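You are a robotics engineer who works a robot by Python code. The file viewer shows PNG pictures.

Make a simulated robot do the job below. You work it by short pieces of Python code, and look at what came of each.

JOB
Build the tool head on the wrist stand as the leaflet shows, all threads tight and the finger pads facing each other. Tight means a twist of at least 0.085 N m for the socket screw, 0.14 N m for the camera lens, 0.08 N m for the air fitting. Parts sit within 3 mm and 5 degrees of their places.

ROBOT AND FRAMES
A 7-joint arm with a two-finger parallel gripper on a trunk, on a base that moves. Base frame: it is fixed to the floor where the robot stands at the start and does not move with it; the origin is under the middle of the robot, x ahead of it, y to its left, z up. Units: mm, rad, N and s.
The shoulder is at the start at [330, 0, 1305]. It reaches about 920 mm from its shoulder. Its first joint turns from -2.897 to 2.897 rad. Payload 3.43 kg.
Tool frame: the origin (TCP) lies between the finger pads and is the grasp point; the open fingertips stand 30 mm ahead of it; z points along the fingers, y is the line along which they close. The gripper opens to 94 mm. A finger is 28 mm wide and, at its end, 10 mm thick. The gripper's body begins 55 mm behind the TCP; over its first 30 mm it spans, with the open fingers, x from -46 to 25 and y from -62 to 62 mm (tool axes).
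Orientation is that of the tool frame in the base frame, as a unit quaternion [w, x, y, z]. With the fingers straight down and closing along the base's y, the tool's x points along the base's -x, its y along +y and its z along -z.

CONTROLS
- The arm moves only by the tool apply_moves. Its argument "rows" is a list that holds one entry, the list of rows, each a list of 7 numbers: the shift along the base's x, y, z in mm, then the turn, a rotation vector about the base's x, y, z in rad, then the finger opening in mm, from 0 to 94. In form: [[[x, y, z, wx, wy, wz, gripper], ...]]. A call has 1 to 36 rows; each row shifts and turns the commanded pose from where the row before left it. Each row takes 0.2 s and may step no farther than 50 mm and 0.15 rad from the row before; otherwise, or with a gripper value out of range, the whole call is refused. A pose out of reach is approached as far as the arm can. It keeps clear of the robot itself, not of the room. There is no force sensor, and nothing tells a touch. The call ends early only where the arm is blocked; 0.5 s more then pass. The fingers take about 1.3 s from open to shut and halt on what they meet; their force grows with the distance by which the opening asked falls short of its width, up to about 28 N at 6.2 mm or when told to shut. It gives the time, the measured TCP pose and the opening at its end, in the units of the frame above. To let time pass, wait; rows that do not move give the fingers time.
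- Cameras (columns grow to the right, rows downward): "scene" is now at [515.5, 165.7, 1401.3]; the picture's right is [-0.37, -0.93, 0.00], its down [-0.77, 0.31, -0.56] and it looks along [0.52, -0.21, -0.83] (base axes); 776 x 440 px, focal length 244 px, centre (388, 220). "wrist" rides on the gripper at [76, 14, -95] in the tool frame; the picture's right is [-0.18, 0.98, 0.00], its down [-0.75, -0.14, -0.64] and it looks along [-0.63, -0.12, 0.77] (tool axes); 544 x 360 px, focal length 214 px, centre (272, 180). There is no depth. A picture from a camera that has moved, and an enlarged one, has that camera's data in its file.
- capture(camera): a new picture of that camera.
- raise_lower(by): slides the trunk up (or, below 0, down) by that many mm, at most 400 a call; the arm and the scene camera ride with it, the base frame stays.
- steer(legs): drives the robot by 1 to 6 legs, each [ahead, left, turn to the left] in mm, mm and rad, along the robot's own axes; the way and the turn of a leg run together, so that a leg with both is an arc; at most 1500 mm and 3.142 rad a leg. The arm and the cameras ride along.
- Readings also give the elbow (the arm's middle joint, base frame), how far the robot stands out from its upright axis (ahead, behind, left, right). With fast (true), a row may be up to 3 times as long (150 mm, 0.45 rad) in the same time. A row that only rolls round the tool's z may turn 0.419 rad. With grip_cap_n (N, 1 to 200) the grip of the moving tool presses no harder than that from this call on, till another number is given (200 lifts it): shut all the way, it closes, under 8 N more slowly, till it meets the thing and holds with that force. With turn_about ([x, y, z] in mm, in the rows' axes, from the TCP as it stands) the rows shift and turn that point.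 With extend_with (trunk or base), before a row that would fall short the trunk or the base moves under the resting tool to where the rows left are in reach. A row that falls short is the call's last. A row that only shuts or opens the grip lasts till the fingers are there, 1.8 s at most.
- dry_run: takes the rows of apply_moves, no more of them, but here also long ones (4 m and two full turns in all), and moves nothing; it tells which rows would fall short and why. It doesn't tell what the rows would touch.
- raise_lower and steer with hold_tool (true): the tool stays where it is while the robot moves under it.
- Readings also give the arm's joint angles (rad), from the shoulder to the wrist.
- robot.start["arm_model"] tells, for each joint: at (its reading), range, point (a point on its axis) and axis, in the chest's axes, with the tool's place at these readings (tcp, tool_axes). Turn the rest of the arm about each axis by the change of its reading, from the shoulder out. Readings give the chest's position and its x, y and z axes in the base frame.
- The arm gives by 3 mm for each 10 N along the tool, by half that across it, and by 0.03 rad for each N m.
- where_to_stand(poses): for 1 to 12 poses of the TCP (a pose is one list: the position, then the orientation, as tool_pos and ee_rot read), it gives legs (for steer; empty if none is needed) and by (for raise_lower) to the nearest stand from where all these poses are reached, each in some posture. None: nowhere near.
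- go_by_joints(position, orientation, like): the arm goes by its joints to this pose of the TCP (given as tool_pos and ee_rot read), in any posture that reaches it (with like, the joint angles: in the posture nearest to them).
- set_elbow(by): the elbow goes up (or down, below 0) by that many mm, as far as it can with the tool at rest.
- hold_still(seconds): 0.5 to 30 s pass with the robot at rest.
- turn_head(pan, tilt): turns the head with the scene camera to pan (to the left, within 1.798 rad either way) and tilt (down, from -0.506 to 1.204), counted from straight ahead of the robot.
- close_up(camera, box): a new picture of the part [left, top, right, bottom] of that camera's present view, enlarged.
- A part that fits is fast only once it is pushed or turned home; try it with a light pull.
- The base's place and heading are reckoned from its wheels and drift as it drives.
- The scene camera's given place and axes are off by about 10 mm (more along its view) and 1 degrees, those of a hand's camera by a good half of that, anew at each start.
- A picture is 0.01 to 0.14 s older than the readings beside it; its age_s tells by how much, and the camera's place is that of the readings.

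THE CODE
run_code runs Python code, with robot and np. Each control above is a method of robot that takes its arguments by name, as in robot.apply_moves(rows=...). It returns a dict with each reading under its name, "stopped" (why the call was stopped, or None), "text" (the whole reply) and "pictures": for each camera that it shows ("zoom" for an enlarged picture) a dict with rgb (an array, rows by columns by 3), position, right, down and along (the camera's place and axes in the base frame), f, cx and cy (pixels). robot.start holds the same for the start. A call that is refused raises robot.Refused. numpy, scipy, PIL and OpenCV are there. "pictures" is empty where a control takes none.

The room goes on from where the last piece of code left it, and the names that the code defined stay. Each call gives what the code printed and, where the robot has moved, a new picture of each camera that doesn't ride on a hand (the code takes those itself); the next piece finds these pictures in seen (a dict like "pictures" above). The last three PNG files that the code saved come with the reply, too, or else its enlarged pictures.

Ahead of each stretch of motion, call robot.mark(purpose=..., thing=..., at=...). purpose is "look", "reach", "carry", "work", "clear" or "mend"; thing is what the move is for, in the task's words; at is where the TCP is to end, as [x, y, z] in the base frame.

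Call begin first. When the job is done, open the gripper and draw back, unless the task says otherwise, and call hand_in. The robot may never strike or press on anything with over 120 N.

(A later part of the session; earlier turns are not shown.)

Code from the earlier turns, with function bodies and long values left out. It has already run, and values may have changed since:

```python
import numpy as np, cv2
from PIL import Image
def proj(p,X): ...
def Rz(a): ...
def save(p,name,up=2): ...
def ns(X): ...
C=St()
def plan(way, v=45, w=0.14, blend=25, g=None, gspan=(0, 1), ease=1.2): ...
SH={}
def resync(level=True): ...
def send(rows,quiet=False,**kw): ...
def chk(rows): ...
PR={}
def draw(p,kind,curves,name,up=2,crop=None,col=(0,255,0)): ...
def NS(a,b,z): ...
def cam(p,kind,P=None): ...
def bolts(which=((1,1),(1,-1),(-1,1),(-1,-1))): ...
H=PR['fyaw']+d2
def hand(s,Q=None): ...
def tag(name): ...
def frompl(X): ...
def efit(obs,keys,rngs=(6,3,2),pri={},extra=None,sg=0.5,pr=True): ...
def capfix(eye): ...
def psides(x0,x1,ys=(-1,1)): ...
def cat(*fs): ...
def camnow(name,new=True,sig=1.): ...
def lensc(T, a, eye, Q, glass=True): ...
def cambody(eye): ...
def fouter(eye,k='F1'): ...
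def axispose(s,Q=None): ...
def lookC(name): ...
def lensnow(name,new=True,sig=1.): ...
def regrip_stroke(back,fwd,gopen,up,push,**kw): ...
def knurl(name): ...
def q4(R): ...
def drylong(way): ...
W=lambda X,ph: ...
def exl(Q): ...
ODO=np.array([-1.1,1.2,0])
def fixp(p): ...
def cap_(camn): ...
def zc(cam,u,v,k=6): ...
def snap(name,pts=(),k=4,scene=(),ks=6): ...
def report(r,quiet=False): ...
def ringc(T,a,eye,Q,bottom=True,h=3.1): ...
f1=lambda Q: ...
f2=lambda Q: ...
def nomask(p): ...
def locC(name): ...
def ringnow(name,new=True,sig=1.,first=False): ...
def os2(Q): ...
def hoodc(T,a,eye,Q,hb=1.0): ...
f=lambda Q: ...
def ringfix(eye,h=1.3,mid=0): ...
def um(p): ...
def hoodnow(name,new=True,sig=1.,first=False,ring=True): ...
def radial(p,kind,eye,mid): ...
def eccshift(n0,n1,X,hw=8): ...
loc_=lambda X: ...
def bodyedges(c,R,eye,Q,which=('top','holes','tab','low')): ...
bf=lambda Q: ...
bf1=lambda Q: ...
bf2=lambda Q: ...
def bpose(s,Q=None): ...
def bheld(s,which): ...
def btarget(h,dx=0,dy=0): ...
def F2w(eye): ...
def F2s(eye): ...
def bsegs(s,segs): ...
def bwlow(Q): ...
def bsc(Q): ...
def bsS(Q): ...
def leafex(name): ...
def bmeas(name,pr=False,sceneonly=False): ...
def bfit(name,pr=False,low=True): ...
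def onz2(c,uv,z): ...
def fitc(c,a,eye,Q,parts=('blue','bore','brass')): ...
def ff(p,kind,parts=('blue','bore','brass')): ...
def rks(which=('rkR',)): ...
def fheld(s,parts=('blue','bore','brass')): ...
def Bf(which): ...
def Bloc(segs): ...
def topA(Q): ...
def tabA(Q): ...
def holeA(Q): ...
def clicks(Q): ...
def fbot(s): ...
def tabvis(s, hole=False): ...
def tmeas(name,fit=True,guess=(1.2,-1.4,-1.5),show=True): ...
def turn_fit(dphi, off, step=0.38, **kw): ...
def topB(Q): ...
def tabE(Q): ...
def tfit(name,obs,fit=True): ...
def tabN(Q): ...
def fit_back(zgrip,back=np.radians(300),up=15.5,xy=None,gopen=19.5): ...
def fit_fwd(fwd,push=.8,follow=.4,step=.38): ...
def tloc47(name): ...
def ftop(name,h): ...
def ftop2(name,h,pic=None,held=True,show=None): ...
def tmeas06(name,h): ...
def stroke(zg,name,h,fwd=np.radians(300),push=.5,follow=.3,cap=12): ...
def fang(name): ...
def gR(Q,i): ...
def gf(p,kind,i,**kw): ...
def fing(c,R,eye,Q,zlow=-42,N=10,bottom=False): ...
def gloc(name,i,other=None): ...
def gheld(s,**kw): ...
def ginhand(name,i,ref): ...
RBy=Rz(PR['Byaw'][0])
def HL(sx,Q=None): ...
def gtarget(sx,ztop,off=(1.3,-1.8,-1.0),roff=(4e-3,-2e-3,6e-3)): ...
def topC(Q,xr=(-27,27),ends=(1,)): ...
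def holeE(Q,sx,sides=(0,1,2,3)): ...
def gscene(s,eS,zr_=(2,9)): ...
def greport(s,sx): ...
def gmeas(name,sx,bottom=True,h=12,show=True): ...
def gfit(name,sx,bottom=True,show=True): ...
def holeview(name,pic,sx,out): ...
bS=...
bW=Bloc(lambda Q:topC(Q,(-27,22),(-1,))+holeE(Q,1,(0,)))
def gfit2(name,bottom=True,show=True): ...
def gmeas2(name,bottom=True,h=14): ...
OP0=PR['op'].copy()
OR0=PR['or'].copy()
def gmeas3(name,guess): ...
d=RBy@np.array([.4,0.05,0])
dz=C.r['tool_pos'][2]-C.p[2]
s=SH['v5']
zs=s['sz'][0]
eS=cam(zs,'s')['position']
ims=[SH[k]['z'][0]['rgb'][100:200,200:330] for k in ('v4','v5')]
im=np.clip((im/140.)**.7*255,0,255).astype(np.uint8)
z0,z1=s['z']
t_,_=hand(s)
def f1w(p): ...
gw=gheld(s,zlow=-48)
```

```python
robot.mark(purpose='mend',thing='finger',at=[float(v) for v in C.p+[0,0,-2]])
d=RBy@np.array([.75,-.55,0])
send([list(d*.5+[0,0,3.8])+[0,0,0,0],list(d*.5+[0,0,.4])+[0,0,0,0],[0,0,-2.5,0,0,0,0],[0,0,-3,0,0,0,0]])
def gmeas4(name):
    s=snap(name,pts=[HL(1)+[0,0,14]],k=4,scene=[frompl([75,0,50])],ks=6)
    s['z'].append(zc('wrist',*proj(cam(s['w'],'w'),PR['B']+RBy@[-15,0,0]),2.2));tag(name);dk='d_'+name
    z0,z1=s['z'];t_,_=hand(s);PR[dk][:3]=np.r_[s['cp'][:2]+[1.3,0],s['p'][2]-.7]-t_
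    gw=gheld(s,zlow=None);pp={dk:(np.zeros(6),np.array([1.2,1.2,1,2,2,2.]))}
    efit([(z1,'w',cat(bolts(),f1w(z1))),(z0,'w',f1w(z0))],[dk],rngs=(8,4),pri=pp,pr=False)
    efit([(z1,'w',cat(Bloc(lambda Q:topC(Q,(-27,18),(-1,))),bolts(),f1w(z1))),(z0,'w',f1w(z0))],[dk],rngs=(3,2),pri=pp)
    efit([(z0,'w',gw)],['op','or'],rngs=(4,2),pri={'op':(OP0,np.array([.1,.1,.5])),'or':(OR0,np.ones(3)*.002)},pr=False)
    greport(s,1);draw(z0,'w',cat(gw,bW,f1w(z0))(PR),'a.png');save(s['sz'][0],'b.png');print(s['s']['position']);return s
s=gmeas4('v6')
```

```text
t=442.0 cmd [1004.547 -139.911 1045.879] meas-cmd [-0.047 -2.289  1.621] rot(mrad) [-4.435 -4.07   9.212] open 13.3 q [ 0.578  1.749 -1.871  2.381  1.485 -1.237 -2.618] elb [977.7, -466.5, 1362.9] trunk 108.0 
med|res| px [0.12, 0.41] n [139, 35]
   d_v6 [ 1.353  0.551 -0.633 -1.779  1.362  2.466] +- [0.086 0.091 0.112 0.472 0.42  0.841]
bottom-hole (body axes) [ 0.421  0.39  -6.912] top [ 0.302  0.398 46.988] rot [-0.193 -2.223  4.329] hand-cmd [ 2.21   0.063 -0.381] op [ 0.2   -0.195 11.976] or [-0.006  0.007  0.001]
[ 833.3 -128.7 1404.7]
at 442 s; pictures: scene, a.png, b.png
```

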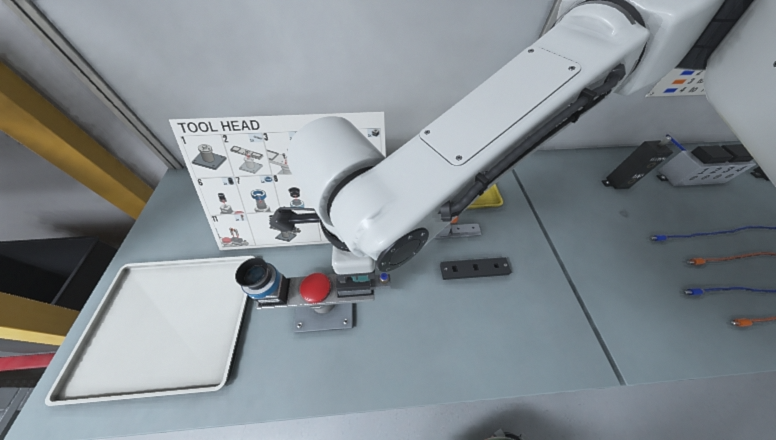

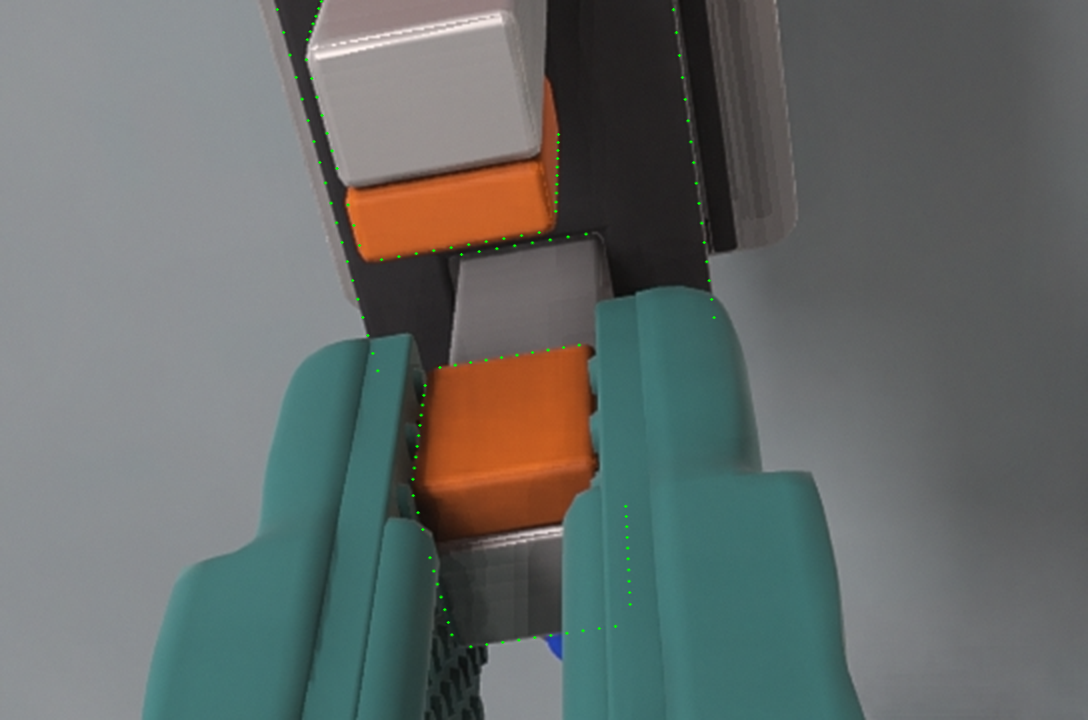

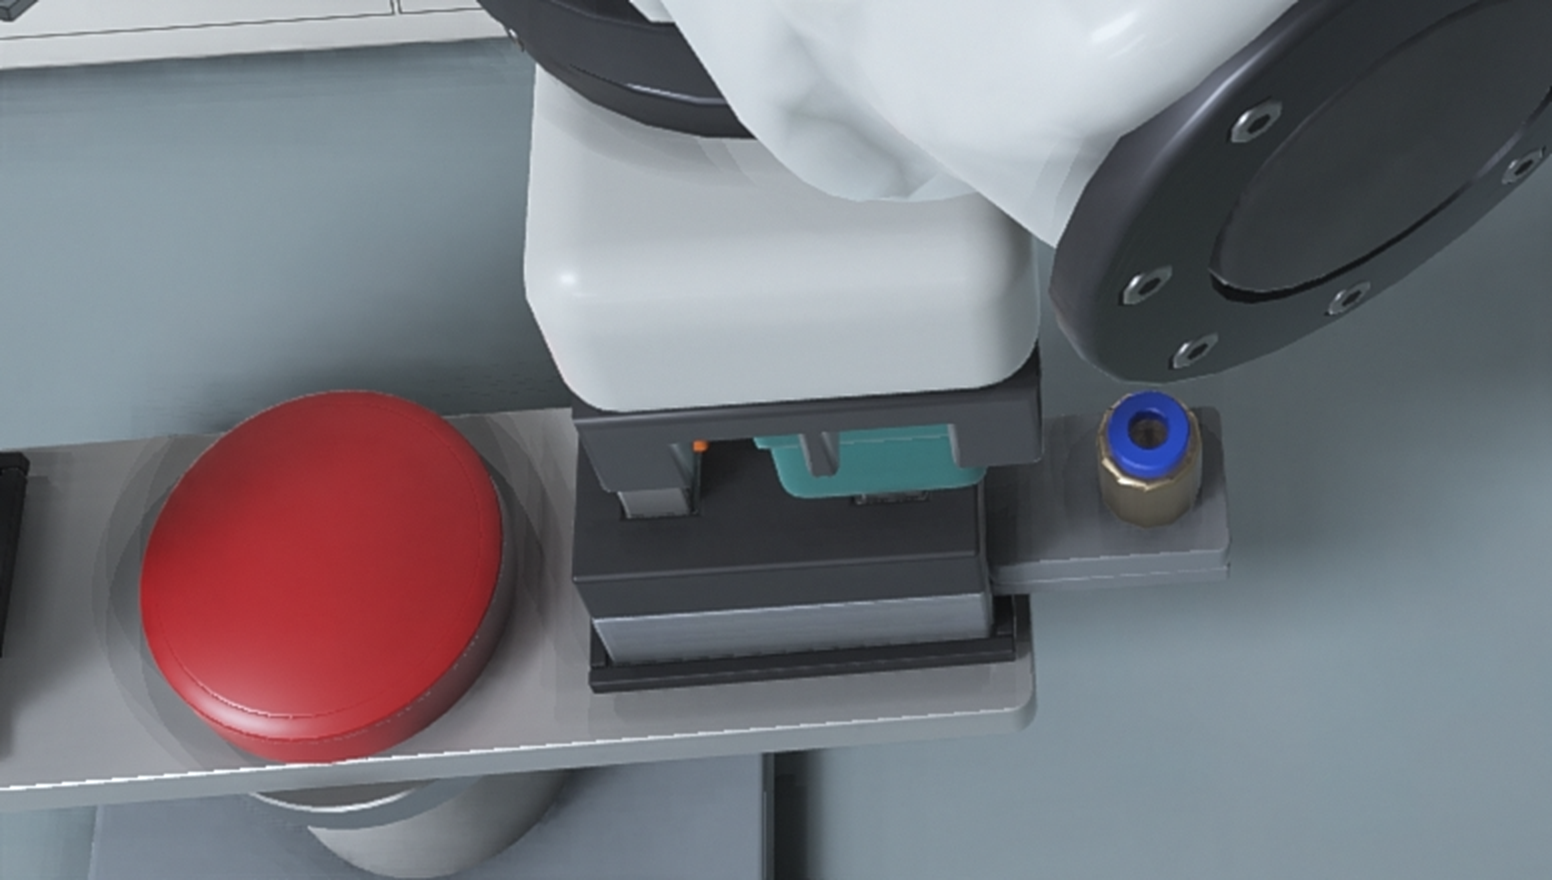

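```python
robot.mark(purpose='work',thing='finger',at=[float(v) for v in C.p+[0,0,-7]])
d=RBy@np.array([-.3,-.3,0])
send([list(d+[0,0,-3.5])+[0,0,0,0],[0,0,-4,0,0,0,0],[0,0,-4,0,0,0,0],[0,0,-3.2,0,0,0,0],[0,0,0,0,0,0,0]])
s=gmeas4('v7')
```

```text
t=443.1 cmd [1004.352 -139.534 1031.179] meas-cmd [ 1.048 -1.866  8.421] rot(mrad) [-4.866 -6.865 12.005] open 13.3 q [ 0.574  1.733 -1.89   2.379  1.456 -1.236 -2.613] elb [976.9, -465.4, 1357.1] trunk 108.0 
med|res| px [0.13, 0.34] n [135, 35]
   d_v7 [ 1.775  0.71  -0.941 -0.553  2.133  3.709] +- [0.08  0.091 0.107 0.48  0.409 0.872]
bottom-hole (body axes) [  0.193  -0.013 -13.946] top [ 0.172 -0.188 39.958] rot [ 3.233 -0.445  4.904] hand-cmd [1.825 0.003 7.209] op [ 0.181 -0.175 11.896] or [-0.006  0.007  0.001]
[ 832.6 -128.9 1405.4]
at 443 s; pictures: scene, a.png, b.png
```

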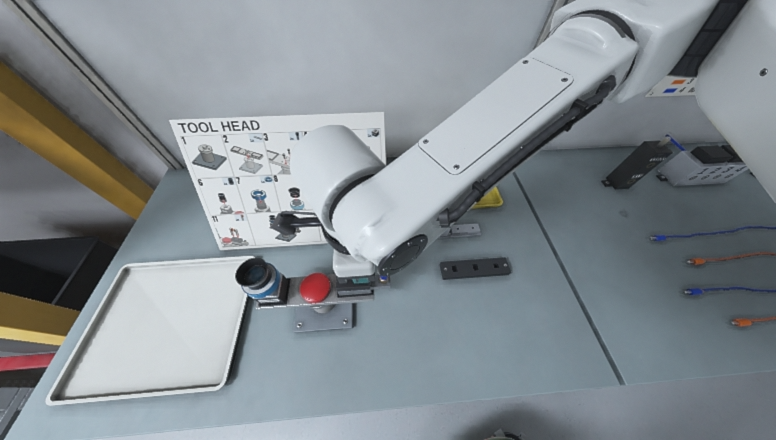

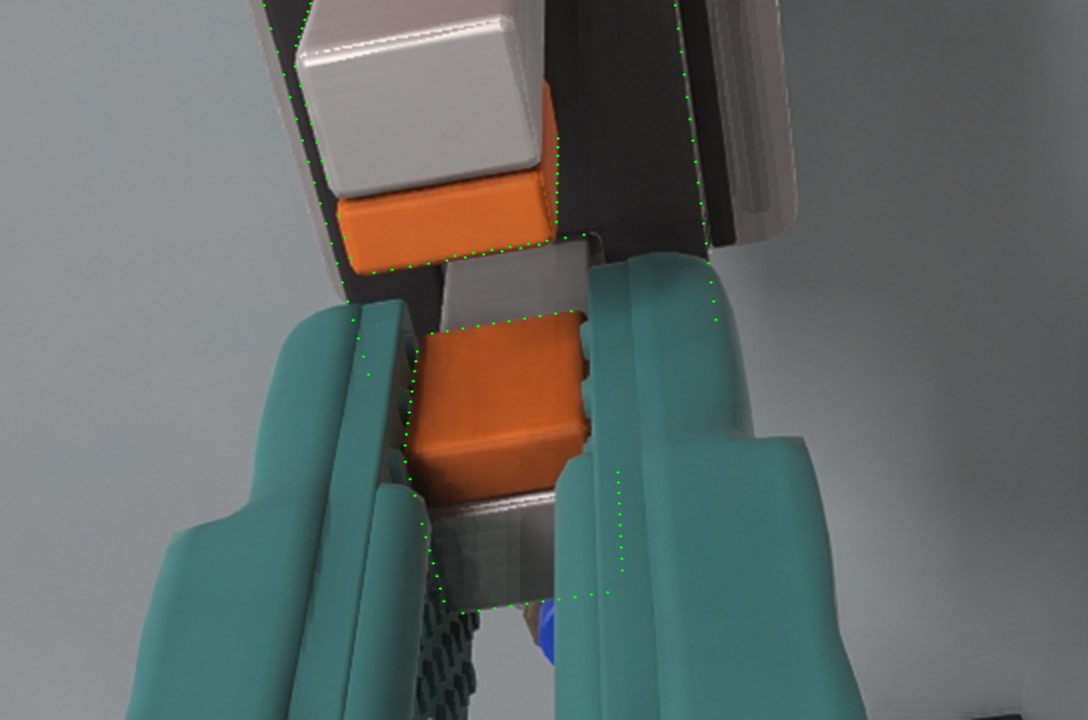

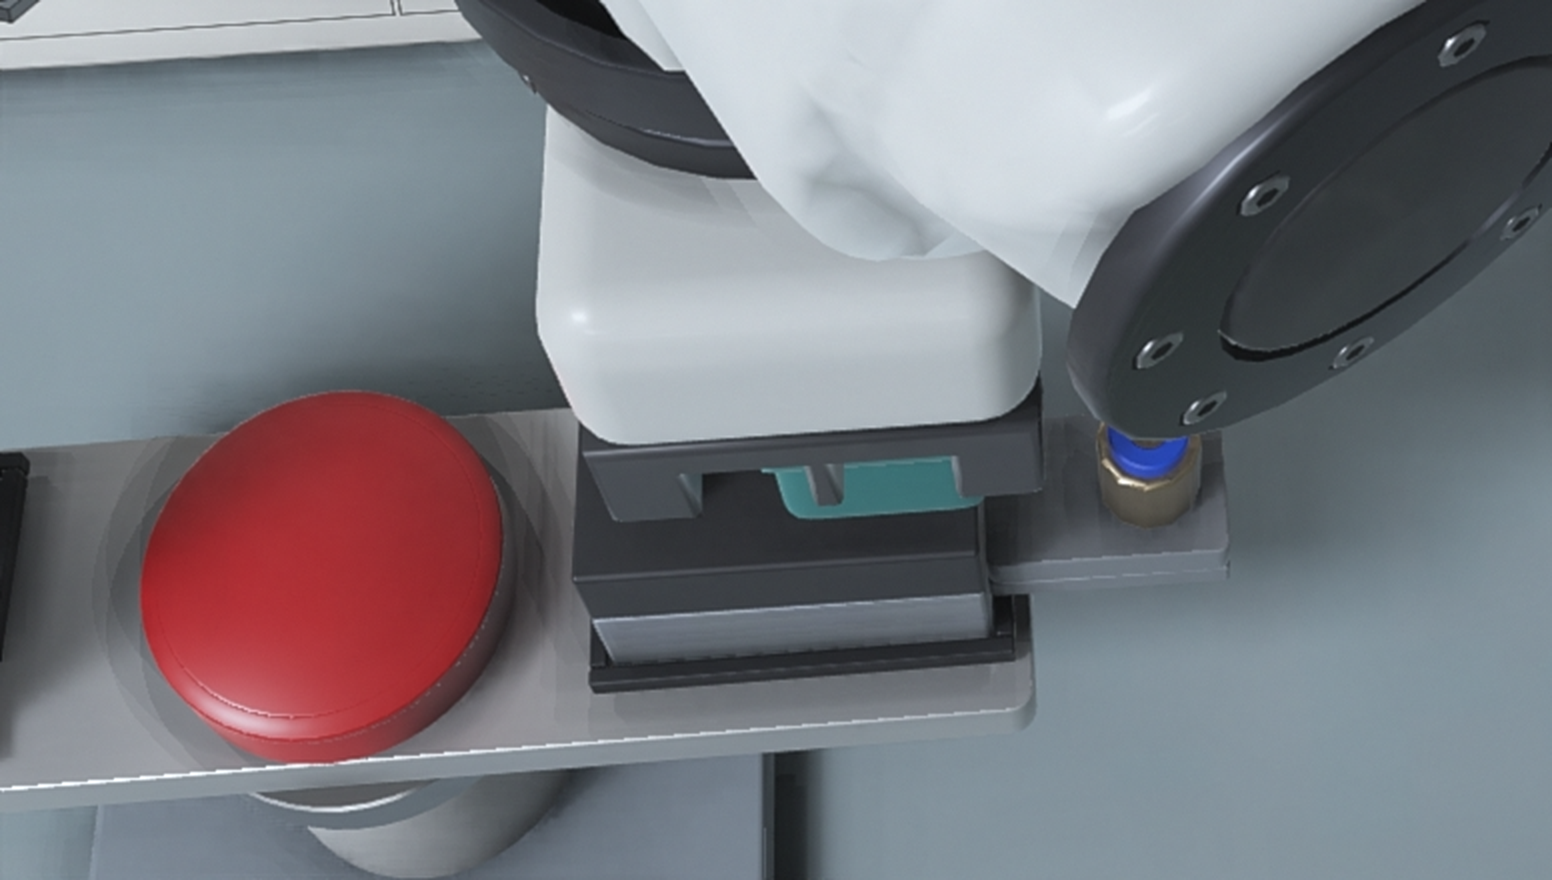

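```python
PE=NS(985,10,1100)
robot.mark(purpose='clear',thing='finger',at=[float(v) for v in PE])
send([[0,0,4,0,0,0,0],[0,0,3,0,0,0,0],[0,0,0,0,0,0,26]],quiet=True)
rows=plan([(C.p+[0,0,40],C.R),(PE,C.R)],v=40,blend=14,g=60,gspan=(.35,1))
P=C.p+np.cumsum(np.array(rows)[:,:3],0)
print(np.round([np.r_[ns(p)[:2],p[2],r[6]] for p,r in zip(P,rows)],0),chk(rows))
send(rows)
s=snap('z0',pts=[],scene=[frompl([85,0,50]),frompl([-60,0,60])],ks=6);tag('z0')
save(s['sz'][0],'a.png');save(s['sz'][1],'b.png');save(s['w'],'c.png')
```

```text
[[1001.  164. 1052.   26.]
 [1000.  156. 1079.   26.]
 [ 997.  123. 1084.   30.]
 [ 993.   90. 1089.   38.]
 [ 990.   57. 1093.   45.]
 [ 986.   24. 1098.   53.]
 [ 985.   10. 1100.   60.]] would fall short: row 5, 6, 7 (row 5: joint 4 at its end (1 is at the shoulder); short by 30.0 mm and 0.0 rad; another posture of the arm reaches the last pose; with extend_with the robot looks for a place from which the rows are in reach)
t=445.9 cmd [ 943.944 -281.592 1100.   ] meas-cmd [ 30.256  68.492 -12.   ] rot(mrad) [-6.04  -5.246 12.013] open 45.0 q [ 0.801  1.977 -1.833  2.564  1.597 -1.096 -2.709] elb [913.9, -520.3, 1443.2] trunk 108.0 
clock: 445.9
tool_pos: [975.3, -214.3, 1088.0]
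ee_rot: [0.0, 0.806, 0.592, -0.003]
opening: 45.0
joint angles: [0.801, 1.977, -1.833, 2.564, 1.597, -1.096, -2.709]
elbow: [913.9, -520.3, 1443.2]
out of reach, approached as far as the arm can: row 5 (row 5: joint 4 at its end (1 is at the shoulder); short by 29.0 mm and 0.0 rad)
joints allow a turn about the tool's z of: [5.585, -0.175]
trunk travel left (down, up): [-502.0, 108.0]
robot x, y, heading: [319.7, -292.2, -0.0]
stands out: [718.0, 450.0, 345.0, 343.0]
chest position: [648.2, -295.7, 1307.2]
chest axes: [[1.0, -0.0002, -0.0002], [0.0002, 1.0, 0.0], [0.0002, 0.0, 1.0]]
head pan, tilt: [-0.382, 0.983]
Traceback (most recent call last):
  File "code270", line 7, in <module>
    send(rows)
    ~~~~^^^^^^
  File "code18", line 13, in send
    if r['stopped'] or 'out of reach' in r['text']: print(r['text']);raise RuntimeError('short')
                                                                     ^^^^^^^^^^^^^^^^^^^^^^^^^^^
RuntimeError: short
at 446 s; pictures: scene
```

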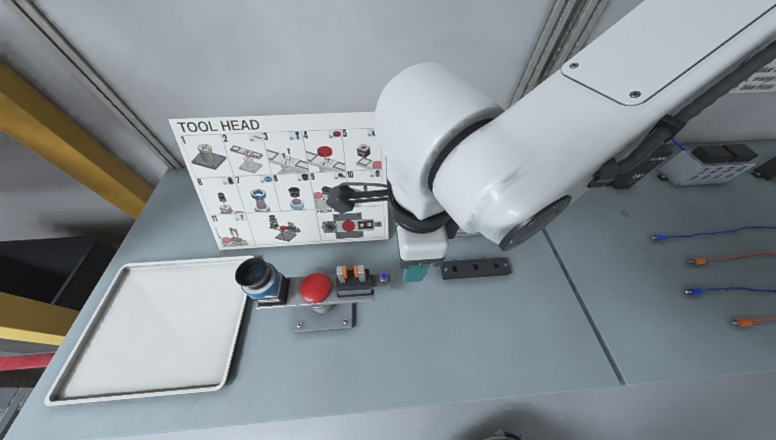

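```python
resync()
s=snap('z0',pts=[],scene=[frompl([85,0,50]),frompl([-60,0,60])],ks=6);tag('z0')
zs=s['sz'][0];eS=cam(zs,'s')['position'];zs['shot']='ds_z0';s['sz'][1]['shot']='ds_z0';PR['ds_z0']=PR['ds_u0'].copy()
efit([(zs,'s',cat(F2s(eS),psides(20,100,(-1,)),capfix(eS)))],['ds_z0'],rngs=(4,2),pri={'ds_z0':(PR['ds_u0'].copy(),np.array([.3,.3,.3,.5,.5,.5]))},pr=False)
PR['g2']=HL(1)+[0,0,40];PR['g2r']=np.array([0,0,PR['Byaw'][0]+np.pi-(H-np.pi/2)])
g10=PR['g1'].copy();g20=PR['g2'].copy()
fs=cat(gf(zs,'s',1,zlow=-36),gf(zs,'s',2,zlow=-36))
efit([(zs,'s',fs)],['g1','g2'],rngs=(4,2),pri={'g1':(g10,np.array([1,1,.3])),'g2':(g20,np.array([1,1,.3]))},pr=False)
print('finger tops - holes',RBy.T@(PR['g1']-HL(-1)),RBy.T@(PR['g2']-HL(1)))
print('plate yaw - table axis (deg)',np.degrees(float(np.ravel(PR['pyaw2'])[0])-(H-np.pi/2)),'stand yaw',np.degrees(PR['fyaw']))
save(zs,'a.png');save(s['sz'][1],'b.png');save(s['w'],'c.png')
```

```text
finger tops - holes [ 0.014 -0.145 40.165] [ 0.712 -0.124 40.028]
plate yaw - table axis (deg) -0.03582728481914062 stand yaw -107.19225896950492
at 446 s; pictures: a.png, b.png, c.png
```

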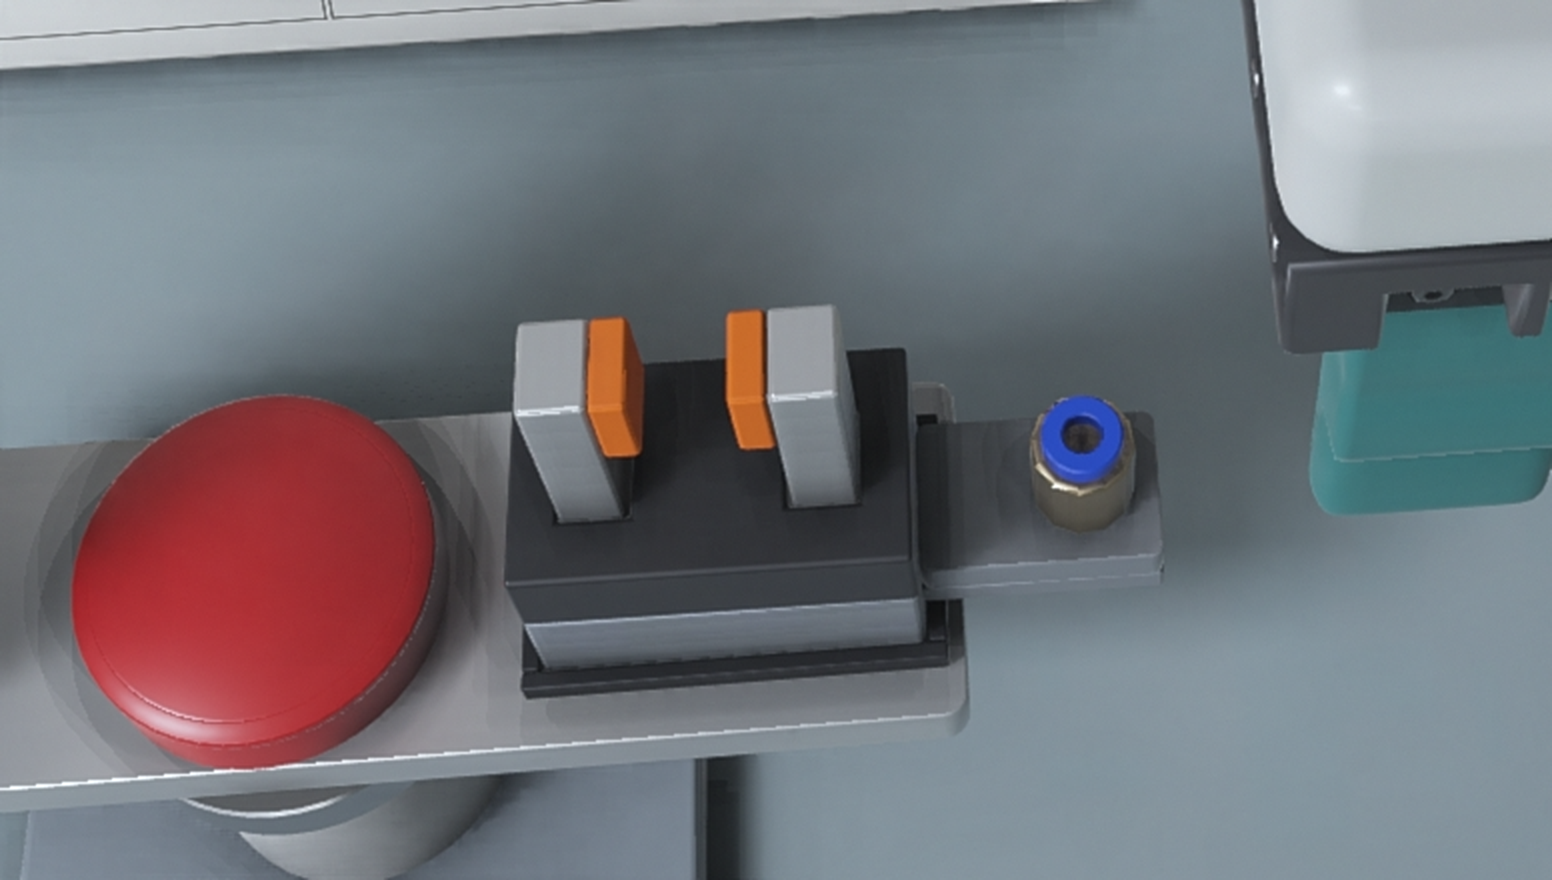

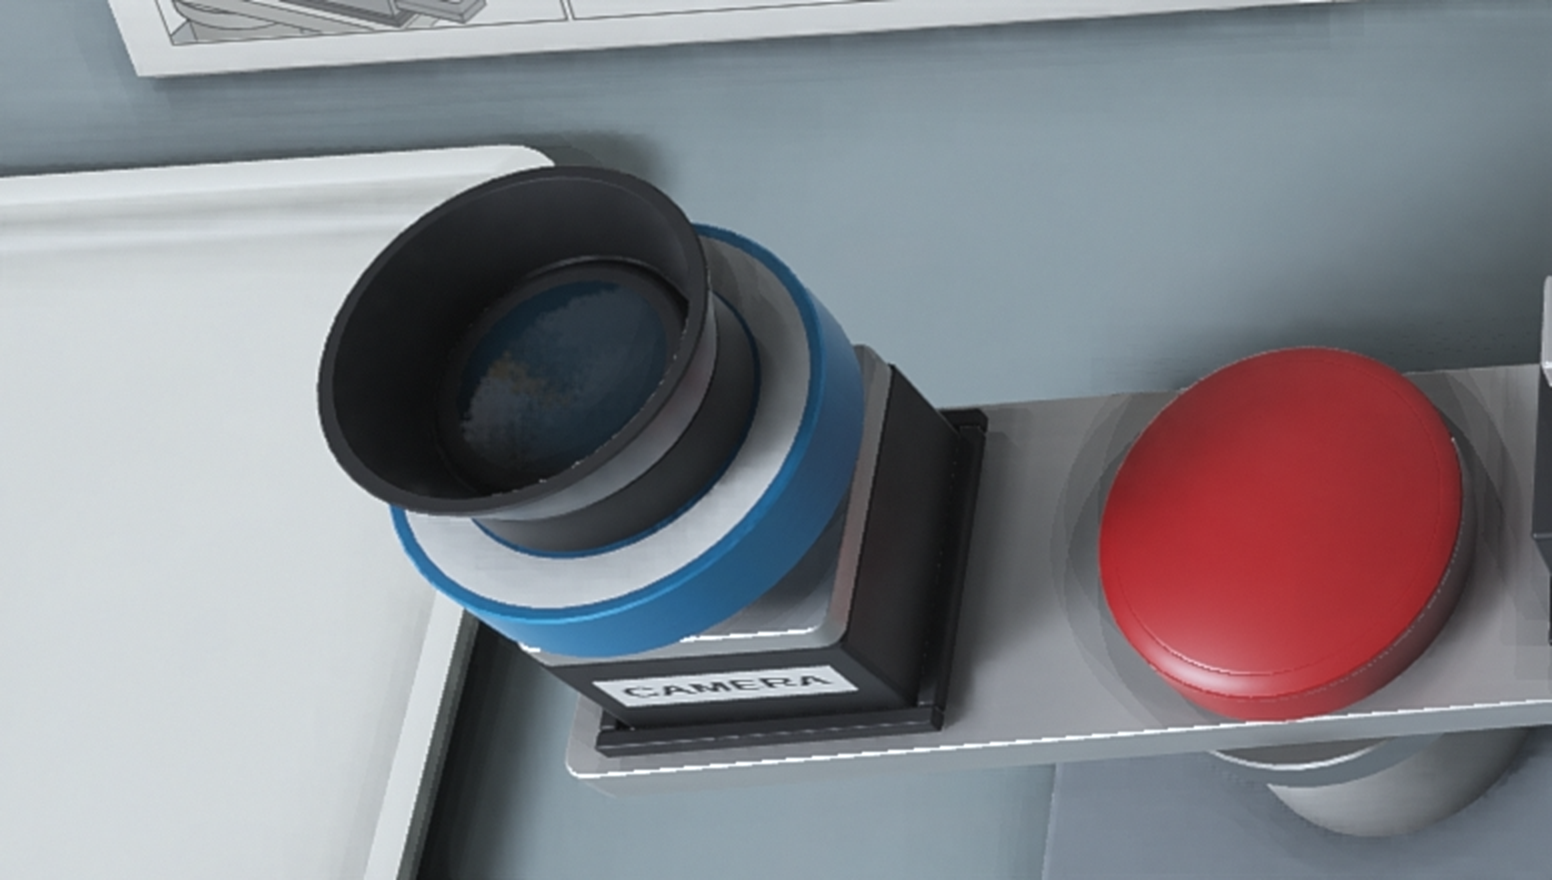

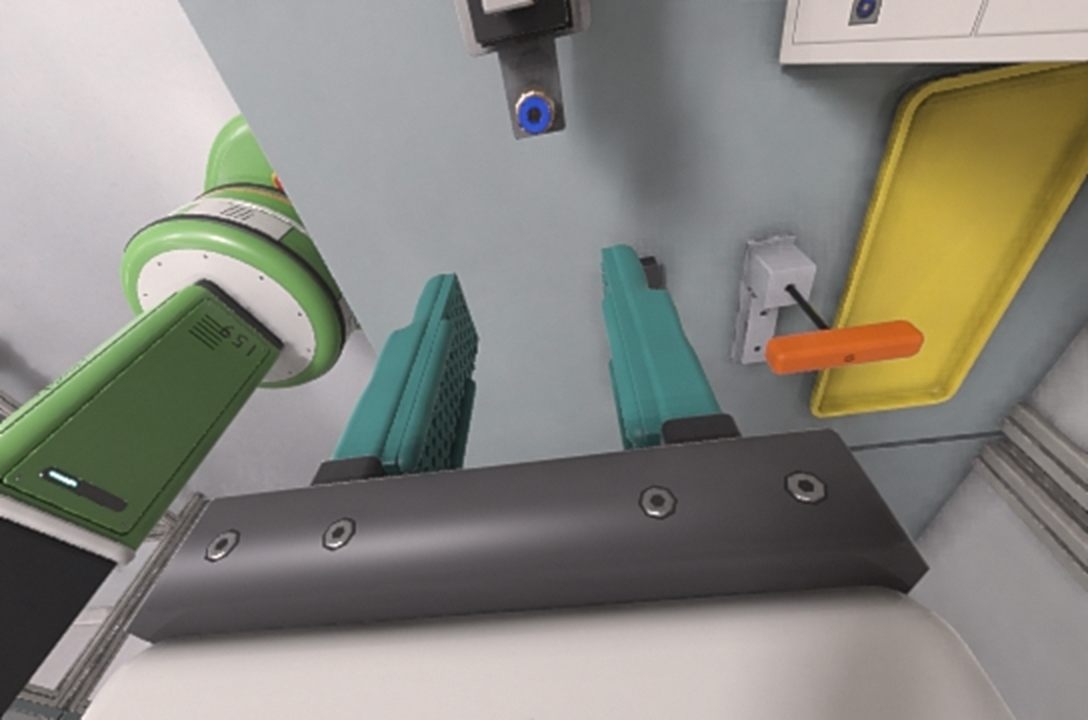

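```python
C.p=C.p+ODO; C.g=C.r['opening']
PE=NS(1075,10,1125)
rows=plan([(PE,C.R)],v=40,g=80)
txt=chk(rows);print(txt)
if 'every row is in reach' in txt:
    robot.mark(purpose='clear',thing='tool head',at=[float(v) for v in PE])
    send(rows)
z=zc('scene',325,280,4);save(z,'a.png')
```

```text
would fall short: row 5 (row 5: joint 6, 7 at its end (1 is at the shoulder); short by 13.0 mm and 0.017 rad; another posture of the arm reaches the last pose; with extend_with the robot looks for a place from which the rows are in reach)
at 446 s; pictures: scene, a.png
```

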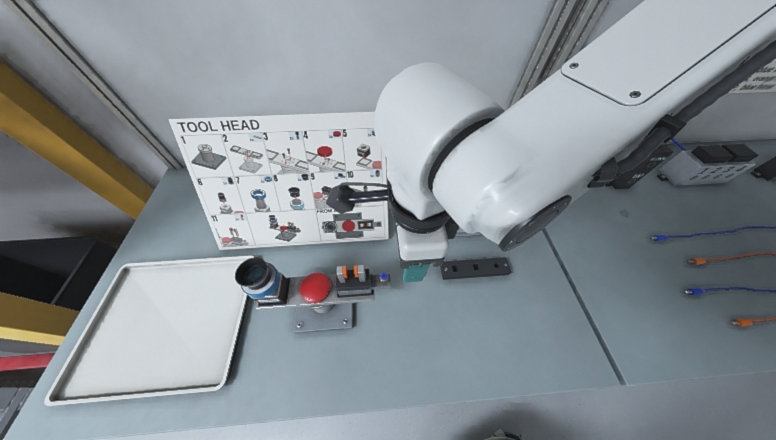

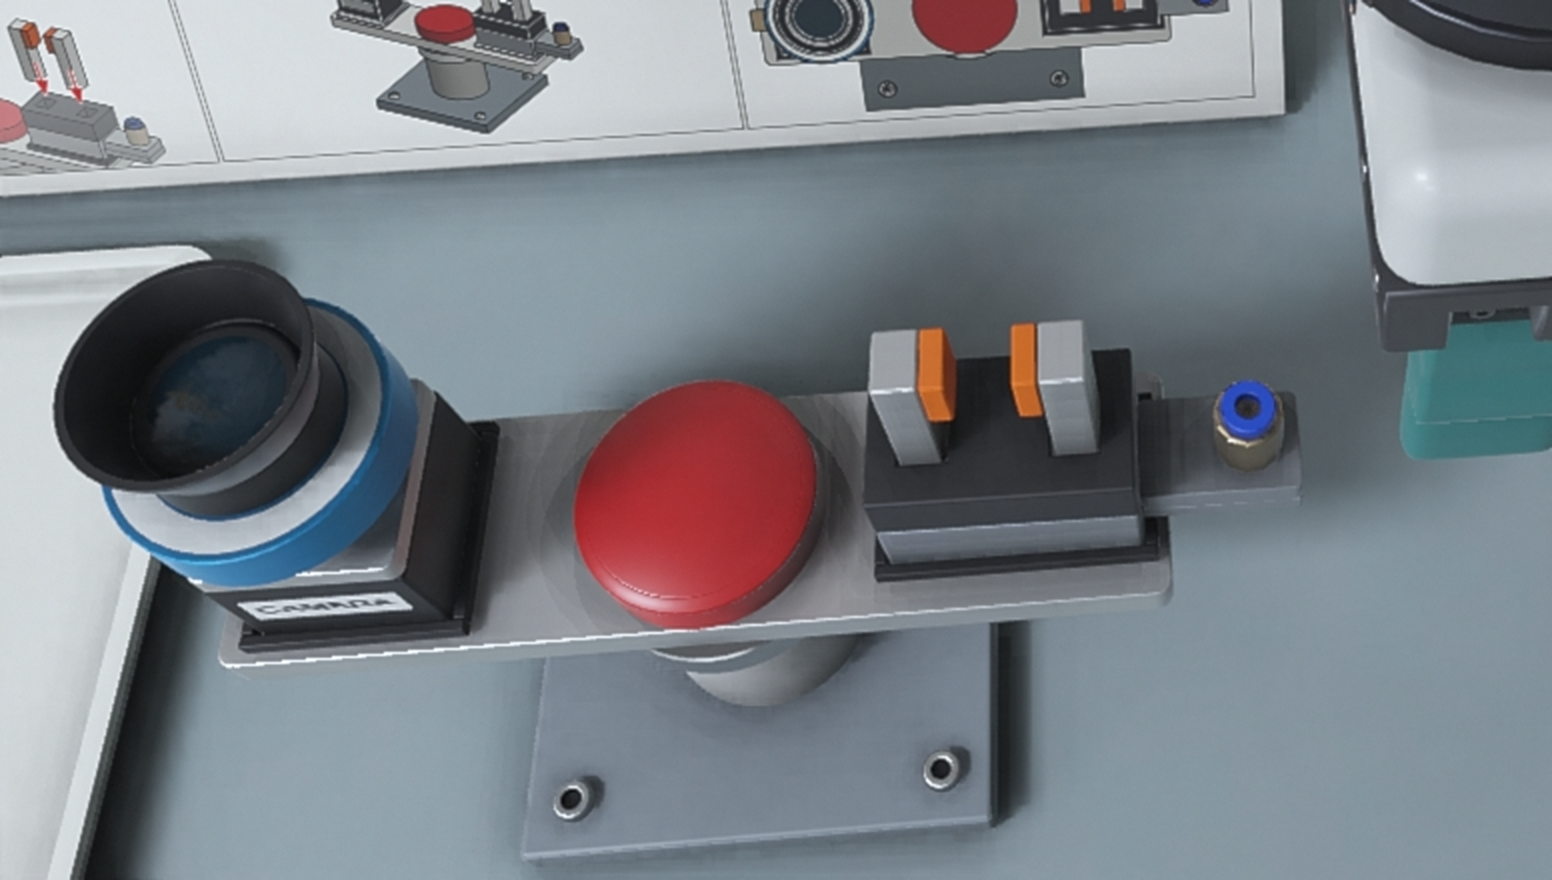

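```python
rows=plan([(PE,Rz(-.55)@C.R)],v=36,g=80)
txt=chk(rows);print(txt)
if 'every row is in reach' in txt:
    robot.mark(purpose='clear',thing='tool head',at=[float(v) for v in PE])
    send(rows)
z=zc('scene',325,280,4);save(z,'a.png')
```

```text
every row is in reach
t=447.6 cmd [1029.923 -308.194 1125.   ] meas-cmd [ 1.777 -1.106  1.5  ] rot(mrad) [ 6.325 17.32   2.402] open 79.4 q [ 1.077  1.874 -1.642  2.403  1.745 -1.3   -2.569] elb [848.9, -587.9, 1413.9] trunk 108.0
at 448 s; pictures: scene, a.png
```

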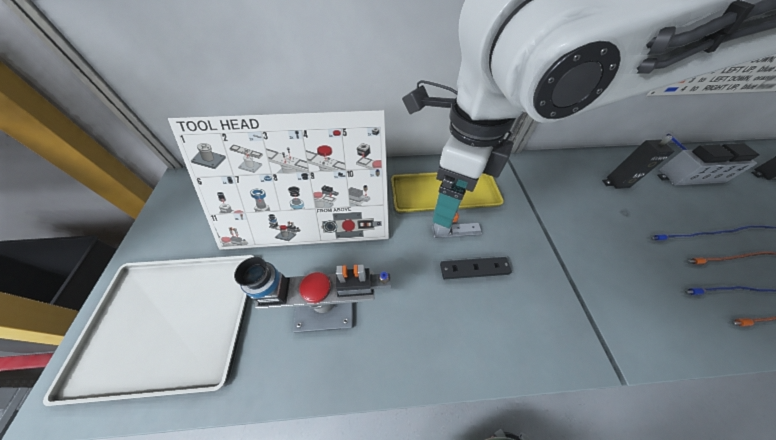

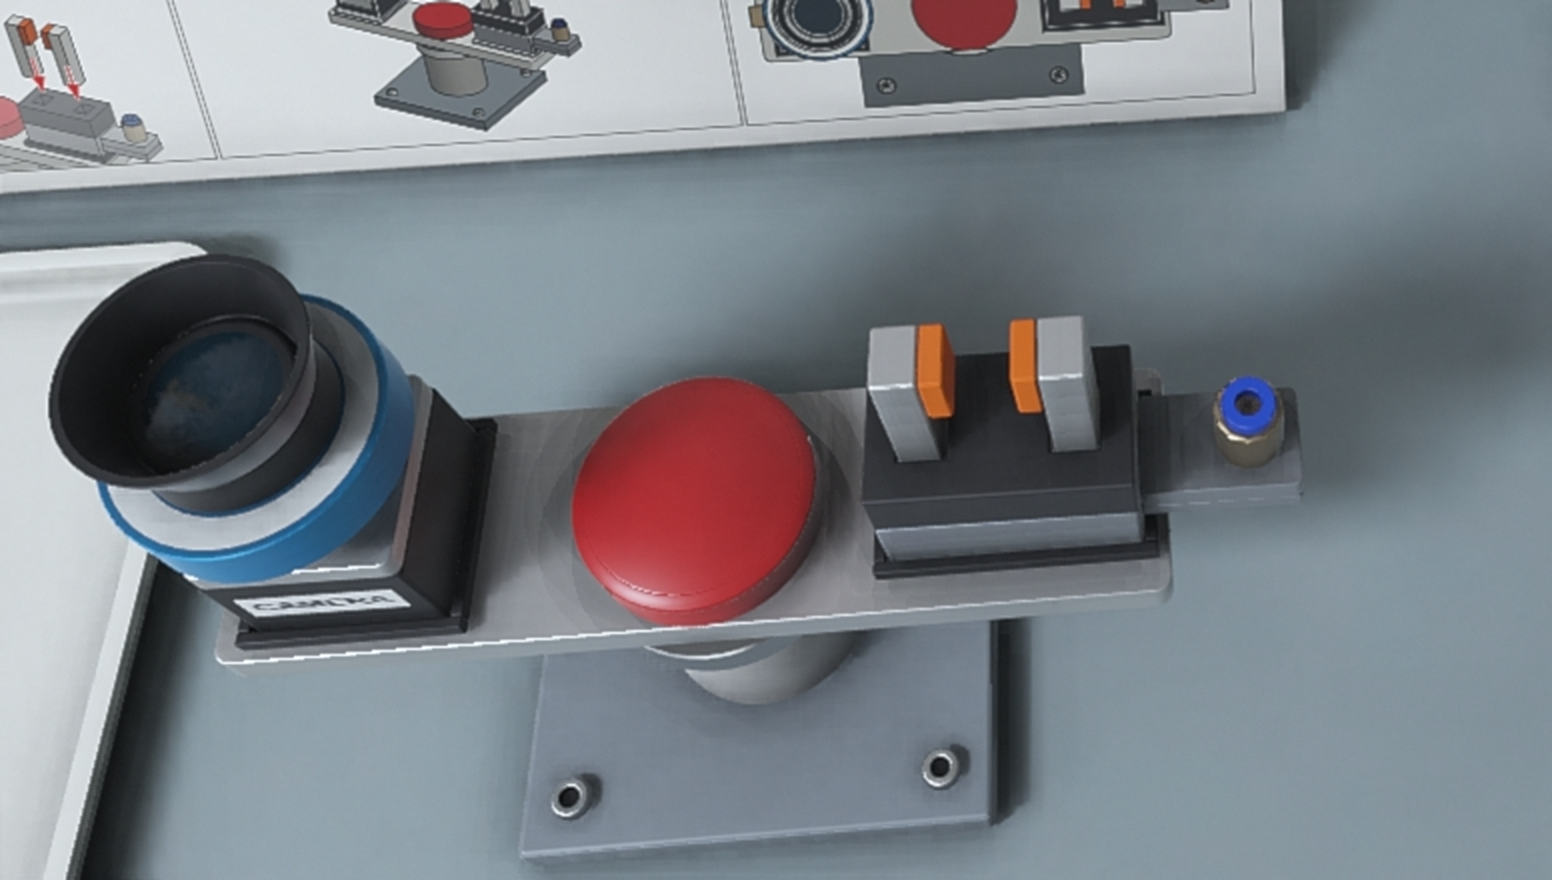

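Request:
hand_in()

```text
Handed in.
```

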